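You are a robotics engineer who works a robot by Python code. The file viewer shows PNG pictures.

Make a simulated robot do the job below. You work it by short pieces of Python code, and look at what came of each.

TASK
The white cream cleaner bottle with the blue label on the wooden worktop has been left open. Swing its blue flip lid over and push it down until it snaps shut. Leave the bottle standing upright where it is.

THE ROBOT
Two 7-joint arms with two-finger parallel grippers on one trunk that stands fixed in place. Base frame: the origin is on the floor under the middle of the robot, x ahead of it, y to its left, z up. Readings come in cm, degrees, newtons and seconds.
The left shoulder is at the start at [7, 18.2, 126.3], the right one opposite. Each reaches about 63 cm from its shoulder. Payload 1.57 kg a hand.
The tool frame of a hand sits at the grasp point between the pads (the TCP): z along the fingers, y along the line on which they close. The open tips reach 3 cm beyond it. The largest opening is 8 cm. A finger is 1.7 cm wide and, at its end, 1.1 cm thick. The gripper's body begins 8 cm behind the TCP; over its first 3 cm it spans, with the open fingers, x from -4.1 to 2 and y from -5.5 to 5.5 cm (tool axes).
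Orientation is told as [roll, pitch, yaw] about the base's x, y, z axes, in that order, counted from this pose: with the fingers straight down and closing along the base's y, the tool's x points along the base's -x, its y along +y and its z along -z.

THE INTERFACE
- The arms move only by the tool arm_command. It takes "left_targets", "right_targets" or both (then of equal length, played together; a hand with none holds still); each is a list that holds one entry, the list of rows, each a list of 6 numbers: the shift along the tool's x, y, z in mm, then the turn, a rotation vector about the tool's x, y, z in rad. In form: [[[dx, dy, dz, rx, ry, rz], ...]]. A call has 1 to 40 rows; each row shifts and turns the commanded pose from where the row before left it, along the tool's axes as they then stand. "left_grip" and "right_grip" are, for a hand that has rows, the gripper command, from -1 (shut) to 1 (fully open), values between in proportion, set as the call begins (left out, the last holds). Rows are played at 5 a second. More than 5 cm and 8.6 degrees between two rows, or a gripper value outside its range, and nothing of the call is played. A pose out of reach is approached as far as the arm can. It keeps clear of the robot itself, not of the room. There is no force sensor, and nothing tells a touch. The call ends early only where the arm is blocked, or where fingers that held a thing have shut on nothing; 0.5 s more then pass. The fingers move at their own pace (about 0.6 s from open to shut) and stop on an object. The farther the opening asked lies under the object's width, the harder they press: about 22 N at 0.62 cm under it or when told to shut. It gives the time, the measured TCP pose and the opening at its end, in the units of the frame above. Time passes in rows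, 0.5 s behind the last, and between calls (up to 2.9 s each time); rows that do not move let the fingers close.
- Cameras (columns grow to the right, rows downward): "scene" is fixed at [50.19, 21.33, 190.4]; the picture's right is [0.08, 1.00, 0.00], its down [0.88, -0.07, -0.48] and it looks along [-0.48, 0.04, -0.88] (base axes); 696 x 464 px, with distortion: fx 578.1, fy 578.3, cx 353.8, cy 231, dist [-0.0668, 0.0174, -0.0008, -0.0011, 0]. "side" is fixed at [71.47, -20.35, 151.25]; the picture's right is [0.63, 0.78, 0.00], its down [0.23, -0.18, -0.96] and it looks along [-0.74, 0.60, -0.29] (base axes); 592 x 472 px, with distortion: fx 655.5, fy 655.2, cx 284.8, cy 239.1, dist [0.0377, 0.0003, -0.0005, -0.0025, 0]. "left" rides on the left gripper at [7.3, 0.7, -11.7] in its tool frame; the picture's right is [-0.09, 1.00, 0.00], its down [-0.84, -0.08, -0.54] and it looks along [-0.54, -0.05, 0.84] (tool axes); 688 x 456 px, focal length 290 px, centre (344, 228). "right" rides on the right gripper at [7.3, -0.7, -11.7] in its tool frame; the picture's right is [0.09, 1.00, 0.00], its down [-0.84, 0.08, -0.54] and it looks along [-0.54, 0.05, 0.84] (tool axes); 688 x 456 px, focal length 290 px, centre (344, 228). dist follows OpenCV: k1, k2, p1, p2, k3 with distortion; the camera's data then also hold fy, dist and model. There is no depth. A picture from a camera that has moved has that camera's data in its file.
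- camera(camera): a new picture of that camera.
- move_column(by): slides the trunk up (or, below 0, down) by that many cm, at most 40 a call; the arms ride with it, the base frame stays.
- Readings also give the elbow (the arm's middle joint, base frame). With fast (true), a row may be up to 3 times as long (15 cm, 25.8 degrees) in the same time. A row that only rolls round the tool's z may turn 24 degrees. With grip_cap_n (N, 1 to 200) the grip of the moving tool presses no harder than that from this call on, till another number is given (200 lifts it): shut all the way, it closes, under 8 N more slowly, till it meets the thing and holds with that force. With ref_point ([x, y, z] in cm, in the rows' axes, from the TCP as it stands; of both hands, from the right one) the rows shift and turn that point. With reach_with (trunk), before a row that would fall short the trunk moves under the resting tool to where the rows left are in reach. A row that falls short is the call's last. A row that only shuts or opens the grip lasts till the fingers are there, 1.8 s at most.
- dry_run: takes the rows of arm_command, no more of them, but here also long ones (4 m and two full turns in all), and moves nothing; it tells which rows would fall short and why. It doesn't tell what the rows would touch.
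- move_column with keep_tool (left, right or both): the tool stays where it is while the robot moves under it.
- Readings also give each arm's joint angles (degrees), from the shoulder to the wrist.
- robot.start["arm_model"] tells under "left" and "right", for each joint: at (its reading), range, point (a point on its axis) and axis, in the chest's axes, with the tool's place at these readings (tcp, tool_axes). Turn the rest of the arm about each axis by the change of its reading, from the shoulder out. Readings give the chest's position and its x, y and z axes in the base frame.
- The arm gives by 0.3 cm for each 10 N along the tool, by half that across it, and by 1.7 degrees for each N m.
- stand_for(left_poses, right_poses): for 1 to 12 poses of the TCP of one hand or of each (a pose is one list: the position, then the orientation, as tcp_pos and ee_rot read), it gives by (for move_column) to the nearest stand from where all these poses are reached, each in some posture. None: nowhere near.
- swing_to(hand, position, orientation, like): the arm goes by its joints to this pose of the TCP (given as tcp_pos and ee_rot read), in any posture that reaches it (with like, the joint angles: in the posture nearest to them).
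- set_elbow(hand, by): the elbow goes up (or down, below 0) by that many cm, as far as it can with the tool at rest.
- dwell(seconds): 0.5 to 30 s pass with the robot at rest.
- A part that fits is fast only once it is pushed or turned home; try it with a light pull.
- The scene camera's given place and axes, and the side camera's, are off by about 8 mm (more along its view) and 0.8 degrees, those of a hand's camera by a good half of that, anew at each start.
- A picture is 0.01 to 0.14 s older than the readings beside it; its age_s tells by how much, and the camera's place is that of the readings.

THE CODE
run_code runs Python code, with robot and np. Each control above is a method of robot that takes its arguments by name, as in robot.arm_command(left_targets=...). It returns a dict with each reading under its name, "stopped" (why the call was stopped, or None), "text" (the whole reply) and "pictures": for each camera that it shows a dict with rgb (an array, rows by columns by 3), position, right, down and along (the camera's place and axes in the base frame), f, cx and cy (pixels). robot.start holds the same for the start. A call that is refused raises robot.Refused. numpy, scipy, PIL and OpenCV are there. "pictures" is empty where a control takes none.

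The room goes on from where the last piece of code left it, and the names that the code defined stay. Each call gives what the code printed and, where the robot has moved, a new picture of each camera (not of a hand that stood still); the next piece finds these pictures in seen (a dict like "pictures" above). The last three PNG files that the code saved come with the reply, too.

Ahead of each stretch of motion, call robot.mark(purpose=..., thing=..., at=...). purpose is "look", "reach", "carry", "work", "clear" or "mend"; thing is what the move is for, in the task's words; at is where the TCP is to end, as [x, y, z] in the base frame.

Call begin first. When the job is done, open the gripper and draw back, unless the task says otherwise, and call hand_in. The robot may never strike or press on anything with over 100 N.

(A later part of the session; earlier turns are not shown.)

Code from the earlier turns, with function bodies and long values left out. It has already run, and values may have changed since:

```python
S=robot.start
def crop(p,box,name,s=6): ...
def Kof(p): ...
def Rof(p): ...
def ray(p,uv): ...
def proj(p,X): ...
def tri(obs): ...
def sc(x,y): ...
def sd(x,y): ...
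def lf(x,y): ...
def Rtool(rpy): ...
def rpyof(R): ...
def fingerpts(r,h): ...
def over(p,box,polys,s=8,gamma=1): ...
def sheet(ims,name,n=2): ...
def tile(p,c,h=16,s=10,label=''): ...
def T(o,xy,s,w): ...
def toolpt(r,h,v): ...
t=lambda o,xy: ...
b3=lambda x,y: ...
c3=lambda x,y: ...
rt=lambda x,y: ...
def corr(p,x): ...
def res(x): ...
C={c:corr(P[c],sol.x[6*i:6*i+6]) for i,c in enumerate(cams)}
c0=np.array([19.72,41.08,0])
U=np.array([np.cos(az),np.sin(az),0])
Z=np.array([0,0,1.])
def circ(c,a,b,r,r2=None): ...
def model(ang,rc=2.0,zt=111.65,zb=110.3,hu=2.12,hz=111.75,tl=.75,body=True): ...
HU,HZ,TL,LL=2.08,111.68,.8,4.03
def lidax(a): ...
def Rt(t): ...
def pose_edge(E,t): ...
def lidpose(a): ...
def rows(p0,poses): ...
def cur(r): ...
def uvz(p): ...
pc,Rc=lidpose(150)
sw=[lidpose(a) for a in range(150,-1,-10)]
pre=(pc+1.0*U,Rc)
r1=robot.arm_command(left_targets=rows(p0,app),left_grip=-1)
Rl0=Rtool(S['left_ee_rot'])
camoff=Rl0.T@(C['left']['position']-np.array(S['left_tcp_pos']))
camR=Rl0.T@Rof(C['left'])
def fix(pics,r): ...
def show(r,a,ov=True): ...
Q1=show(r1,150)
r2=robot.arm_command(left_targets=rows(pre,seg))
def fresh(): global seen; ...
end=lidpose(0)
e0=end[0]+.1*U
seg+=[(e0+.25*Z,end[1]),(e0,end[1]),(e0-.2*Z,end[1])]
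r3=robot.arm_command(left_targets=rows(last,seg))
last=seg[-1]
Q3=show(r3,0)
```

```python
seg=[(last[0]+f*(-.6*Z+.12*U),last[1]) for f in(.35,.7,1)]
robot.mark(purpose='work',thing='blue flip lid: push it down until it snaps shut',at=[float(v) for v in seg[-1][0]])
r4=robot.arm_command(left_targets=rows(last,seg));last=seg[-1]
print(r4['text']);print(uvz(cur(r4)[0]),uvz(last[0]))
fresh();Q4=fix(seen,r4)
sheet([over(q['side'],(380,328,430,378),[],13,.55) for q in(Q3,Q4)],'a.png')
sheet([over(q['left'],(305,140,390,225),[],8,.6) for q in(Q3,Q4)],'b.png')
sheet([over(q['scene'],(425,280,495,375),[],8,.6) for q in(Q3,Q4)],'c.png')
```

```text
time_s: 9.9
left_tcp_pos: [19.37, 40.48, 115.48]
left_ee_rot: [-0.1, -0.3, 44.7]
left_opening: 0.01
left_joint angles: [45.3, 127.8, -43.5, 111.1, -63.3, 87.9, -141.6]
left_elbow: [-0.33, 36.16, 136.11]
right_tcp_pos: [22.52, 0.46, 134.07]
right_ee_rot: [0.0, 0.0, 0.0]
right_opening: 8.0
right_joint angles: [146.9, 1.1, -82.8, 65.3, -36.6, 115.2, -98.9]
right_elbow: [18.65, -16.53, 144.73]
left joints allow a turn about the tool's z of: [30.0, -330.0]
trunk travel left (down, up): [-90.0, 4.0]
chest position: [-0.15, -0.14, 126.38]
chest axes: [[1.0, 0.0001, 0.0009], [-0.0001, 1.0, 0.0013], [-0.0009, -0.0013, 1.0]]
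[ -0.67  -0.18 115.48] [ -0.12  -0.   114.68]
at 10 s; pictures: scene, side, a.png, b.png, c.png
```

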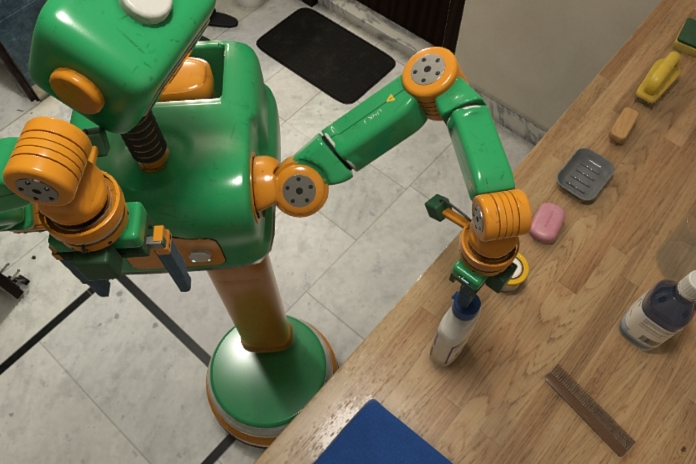

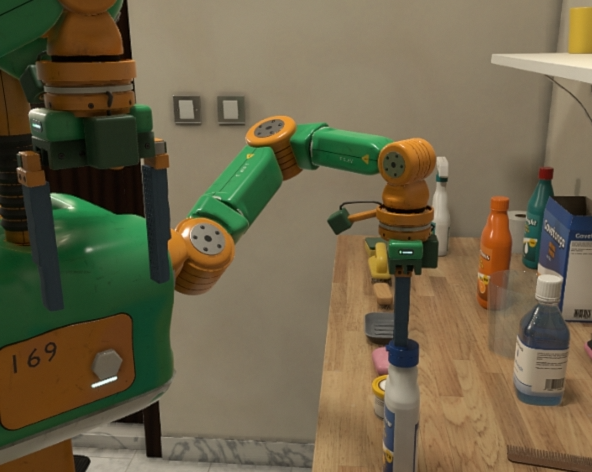

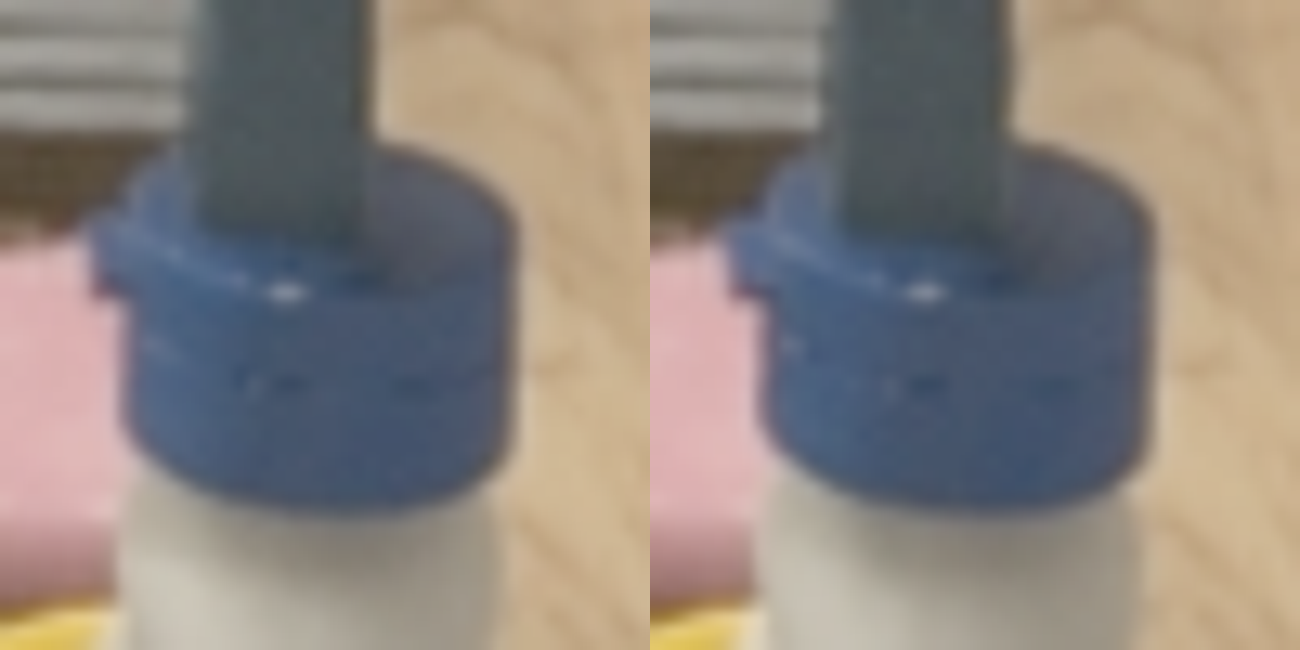

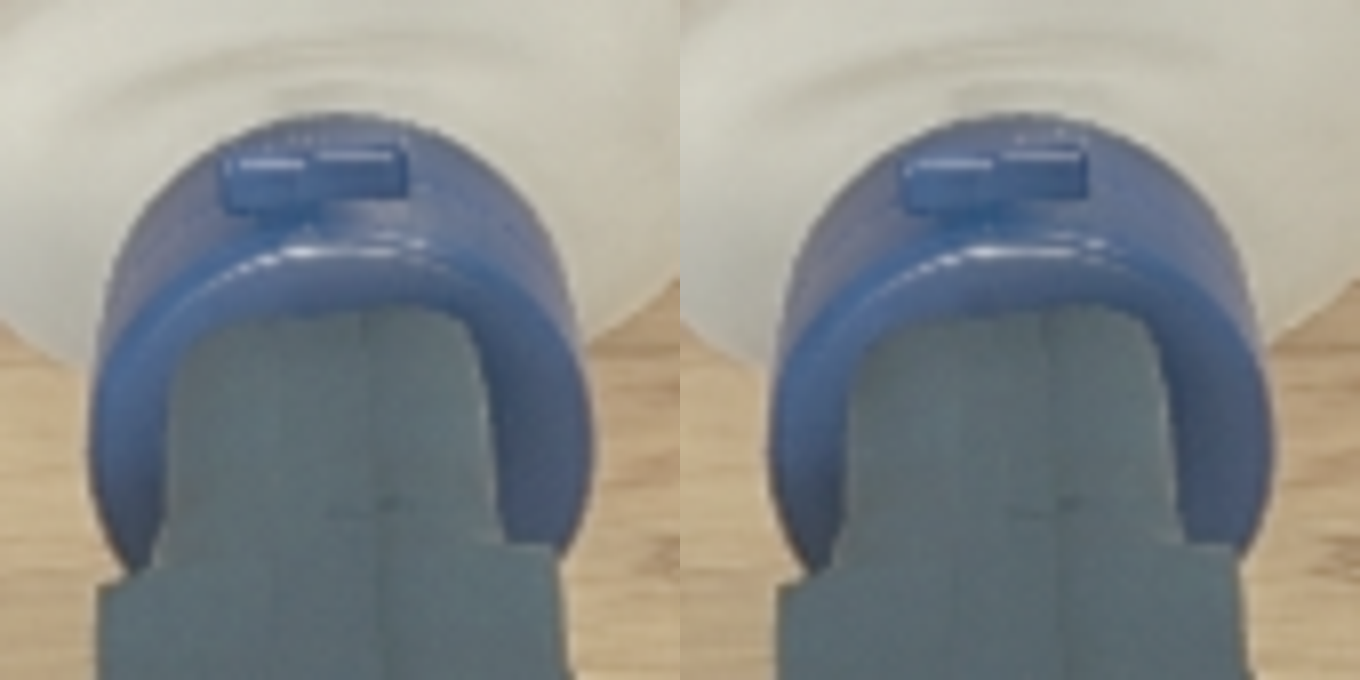

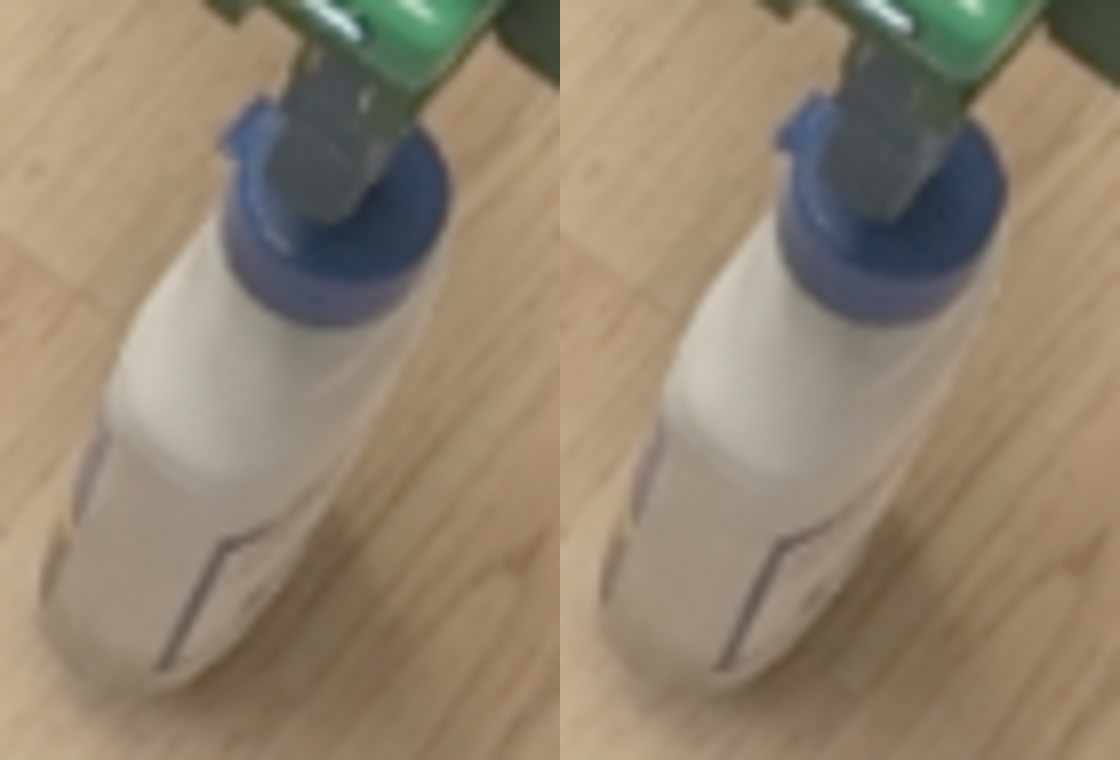

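```python
b=last[0];R=last[1]
seg=[(b+.4*Z-.08*U,R),(b+.9*Z-.25*U,R),(b+1.8*Z-.3*U,R),(b+3.2*Z-.4*U,R)]
seg2=[(b+z*Z-u*U,R) for z,u in((4.5,.7),(6.8,1.6),(9.2,2.8),(11,3.8),(11.8,4.2))]
print(robot.dry_run(left_targets=rows(last,seg+seg2))['text'])
robot.mark(purpose='clear',thing='cream cleaner bottle',at=[float(v) for v in seg2[-1][0]])
r5=robot.arm_command(left_targets=rows(last,seg));last=seg[-1]
if not r5['stopped']:
    r5=robot.arm_command(left_targets=rows(last,seg2),left_grip=1);last=seg2[-1]
print(r5['text'])
fresh();Q5=fix(seen,r5)
sheet([over(q['side'],(380,328,430,378),[],10,.55) for q in(Q1,Q4,Q5)],'a.png',3)
cc=proj(Q5['left'],c0+112*Z)[0].round().astype(int)
over(Q5['left'],(cc[0]-50,cc[1]-70,cc[0]+50,cc[1]+40),[],8,.6).save('b.png')
sheet([over(q['scene'],(425,280,510,375),[],7,.6) for q in(Q1,Q5)],'c.png')
```

```text
every row is in reach
time_s: 12.6
left_tcp_pos: [16.78, 37.68, 126.48]
left_ee_rot: [0.1, -0.2, 44.6]
left_opening: 7.99
left_joint angles: [41.2, 137.4, -19.3, 101.4, -48.2, 109.4, -141.9]
left_elbow: [-1.9, 33.32, 139.52]
right_tcp_pos: [22.87, 0.79, 134.08]
right_ee_rot: [-0.1, 0.1, 0.0]
right_opening: 8.0
right_joint angles: [146.9, 1.3, -82.7, 65.3, -36.5, 115.4, -99.0]
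right_elbow: [18.79, -16.33, 144.65]
left joints allow a turn about the tool's z of: [20.0, -320.0]
trunk travel left (down, up): [-90.0, 4.0]
chest position: [0.1, 0.17, 126.24]
chest axes: [[1.0, 0.0, -0.0008], [0.0, 1.0, -0.0019], [0.0008, 0.0019, 1.0]]
at 13 s; pictures: scene, right, left, side, a.png, b.png, c.png
```

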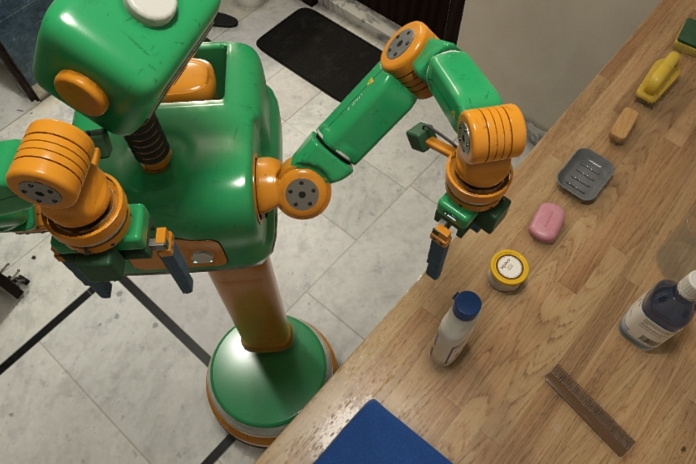

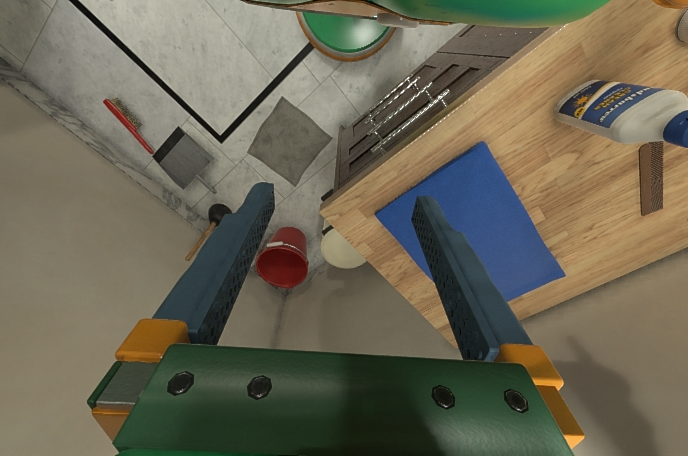

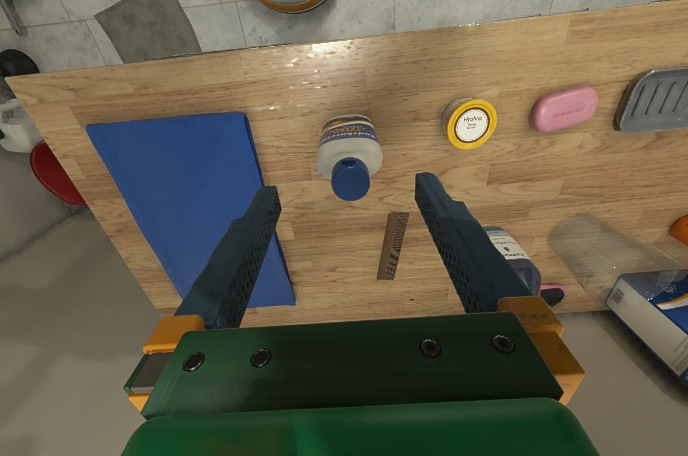

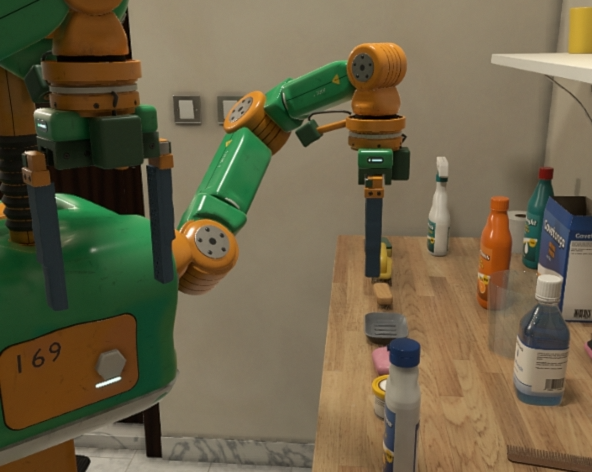

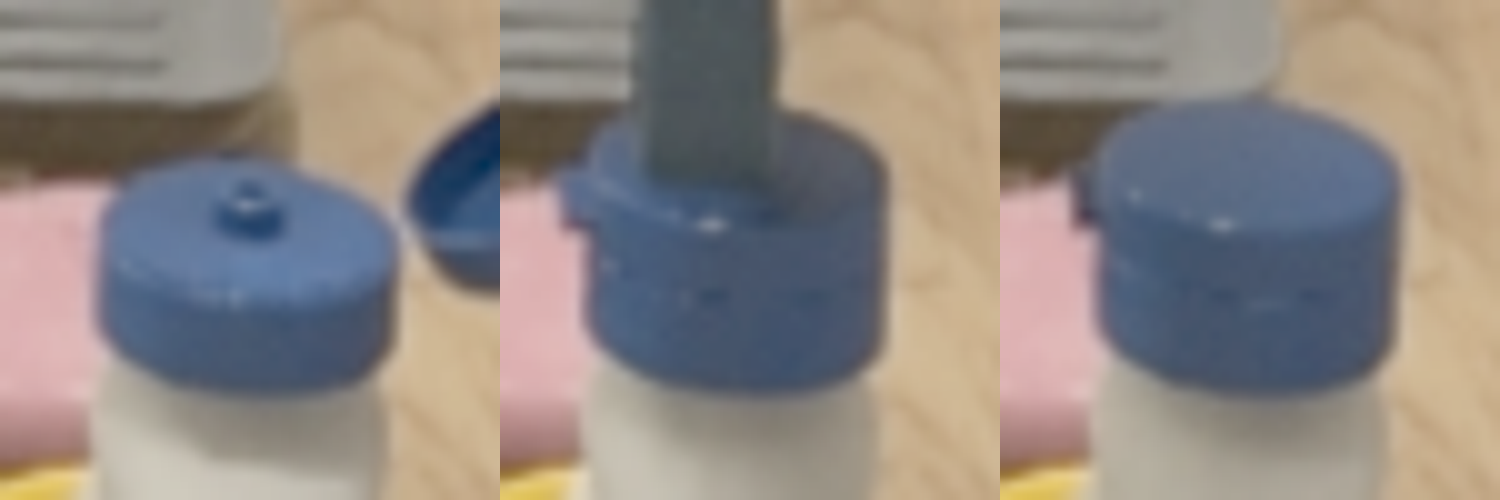

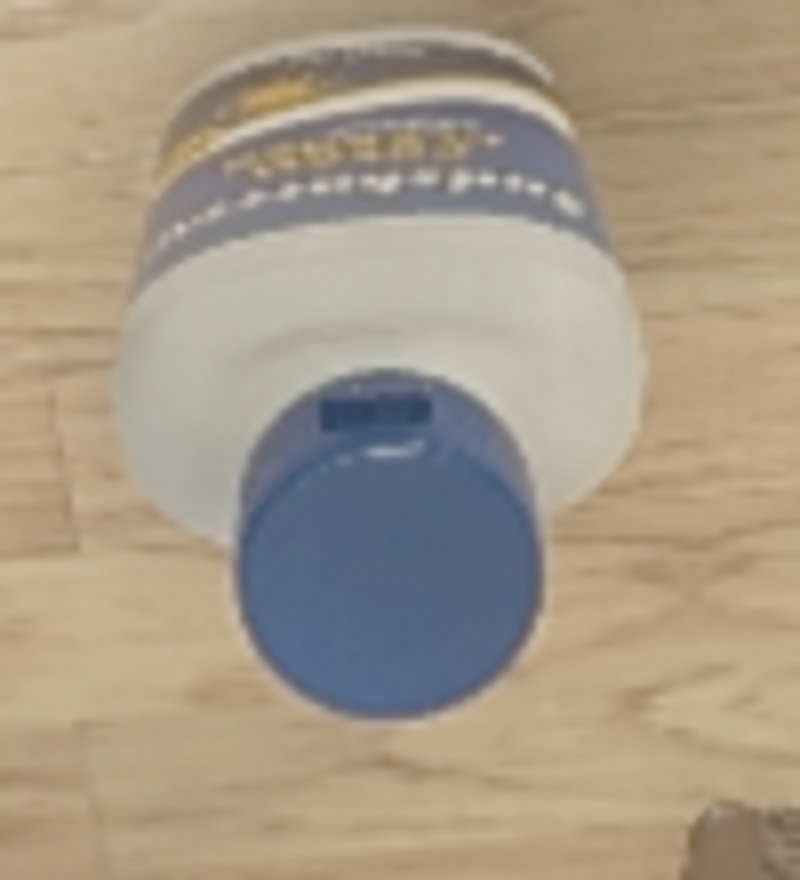

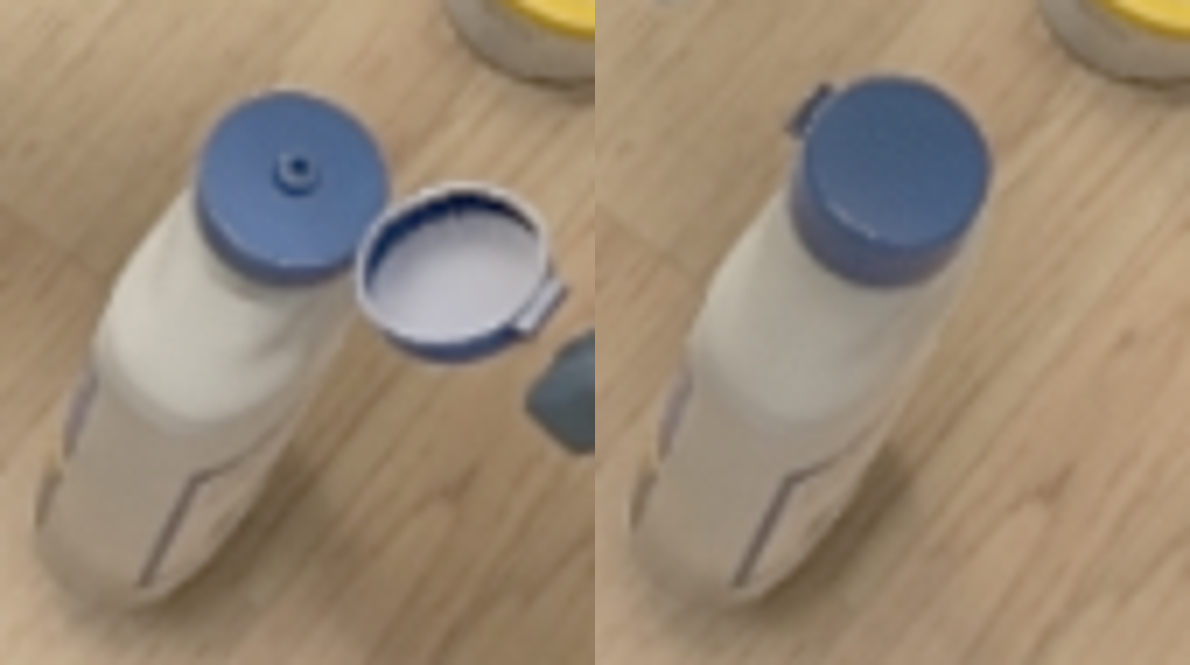

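Request:
hand_in()

```text
Handed in.
```

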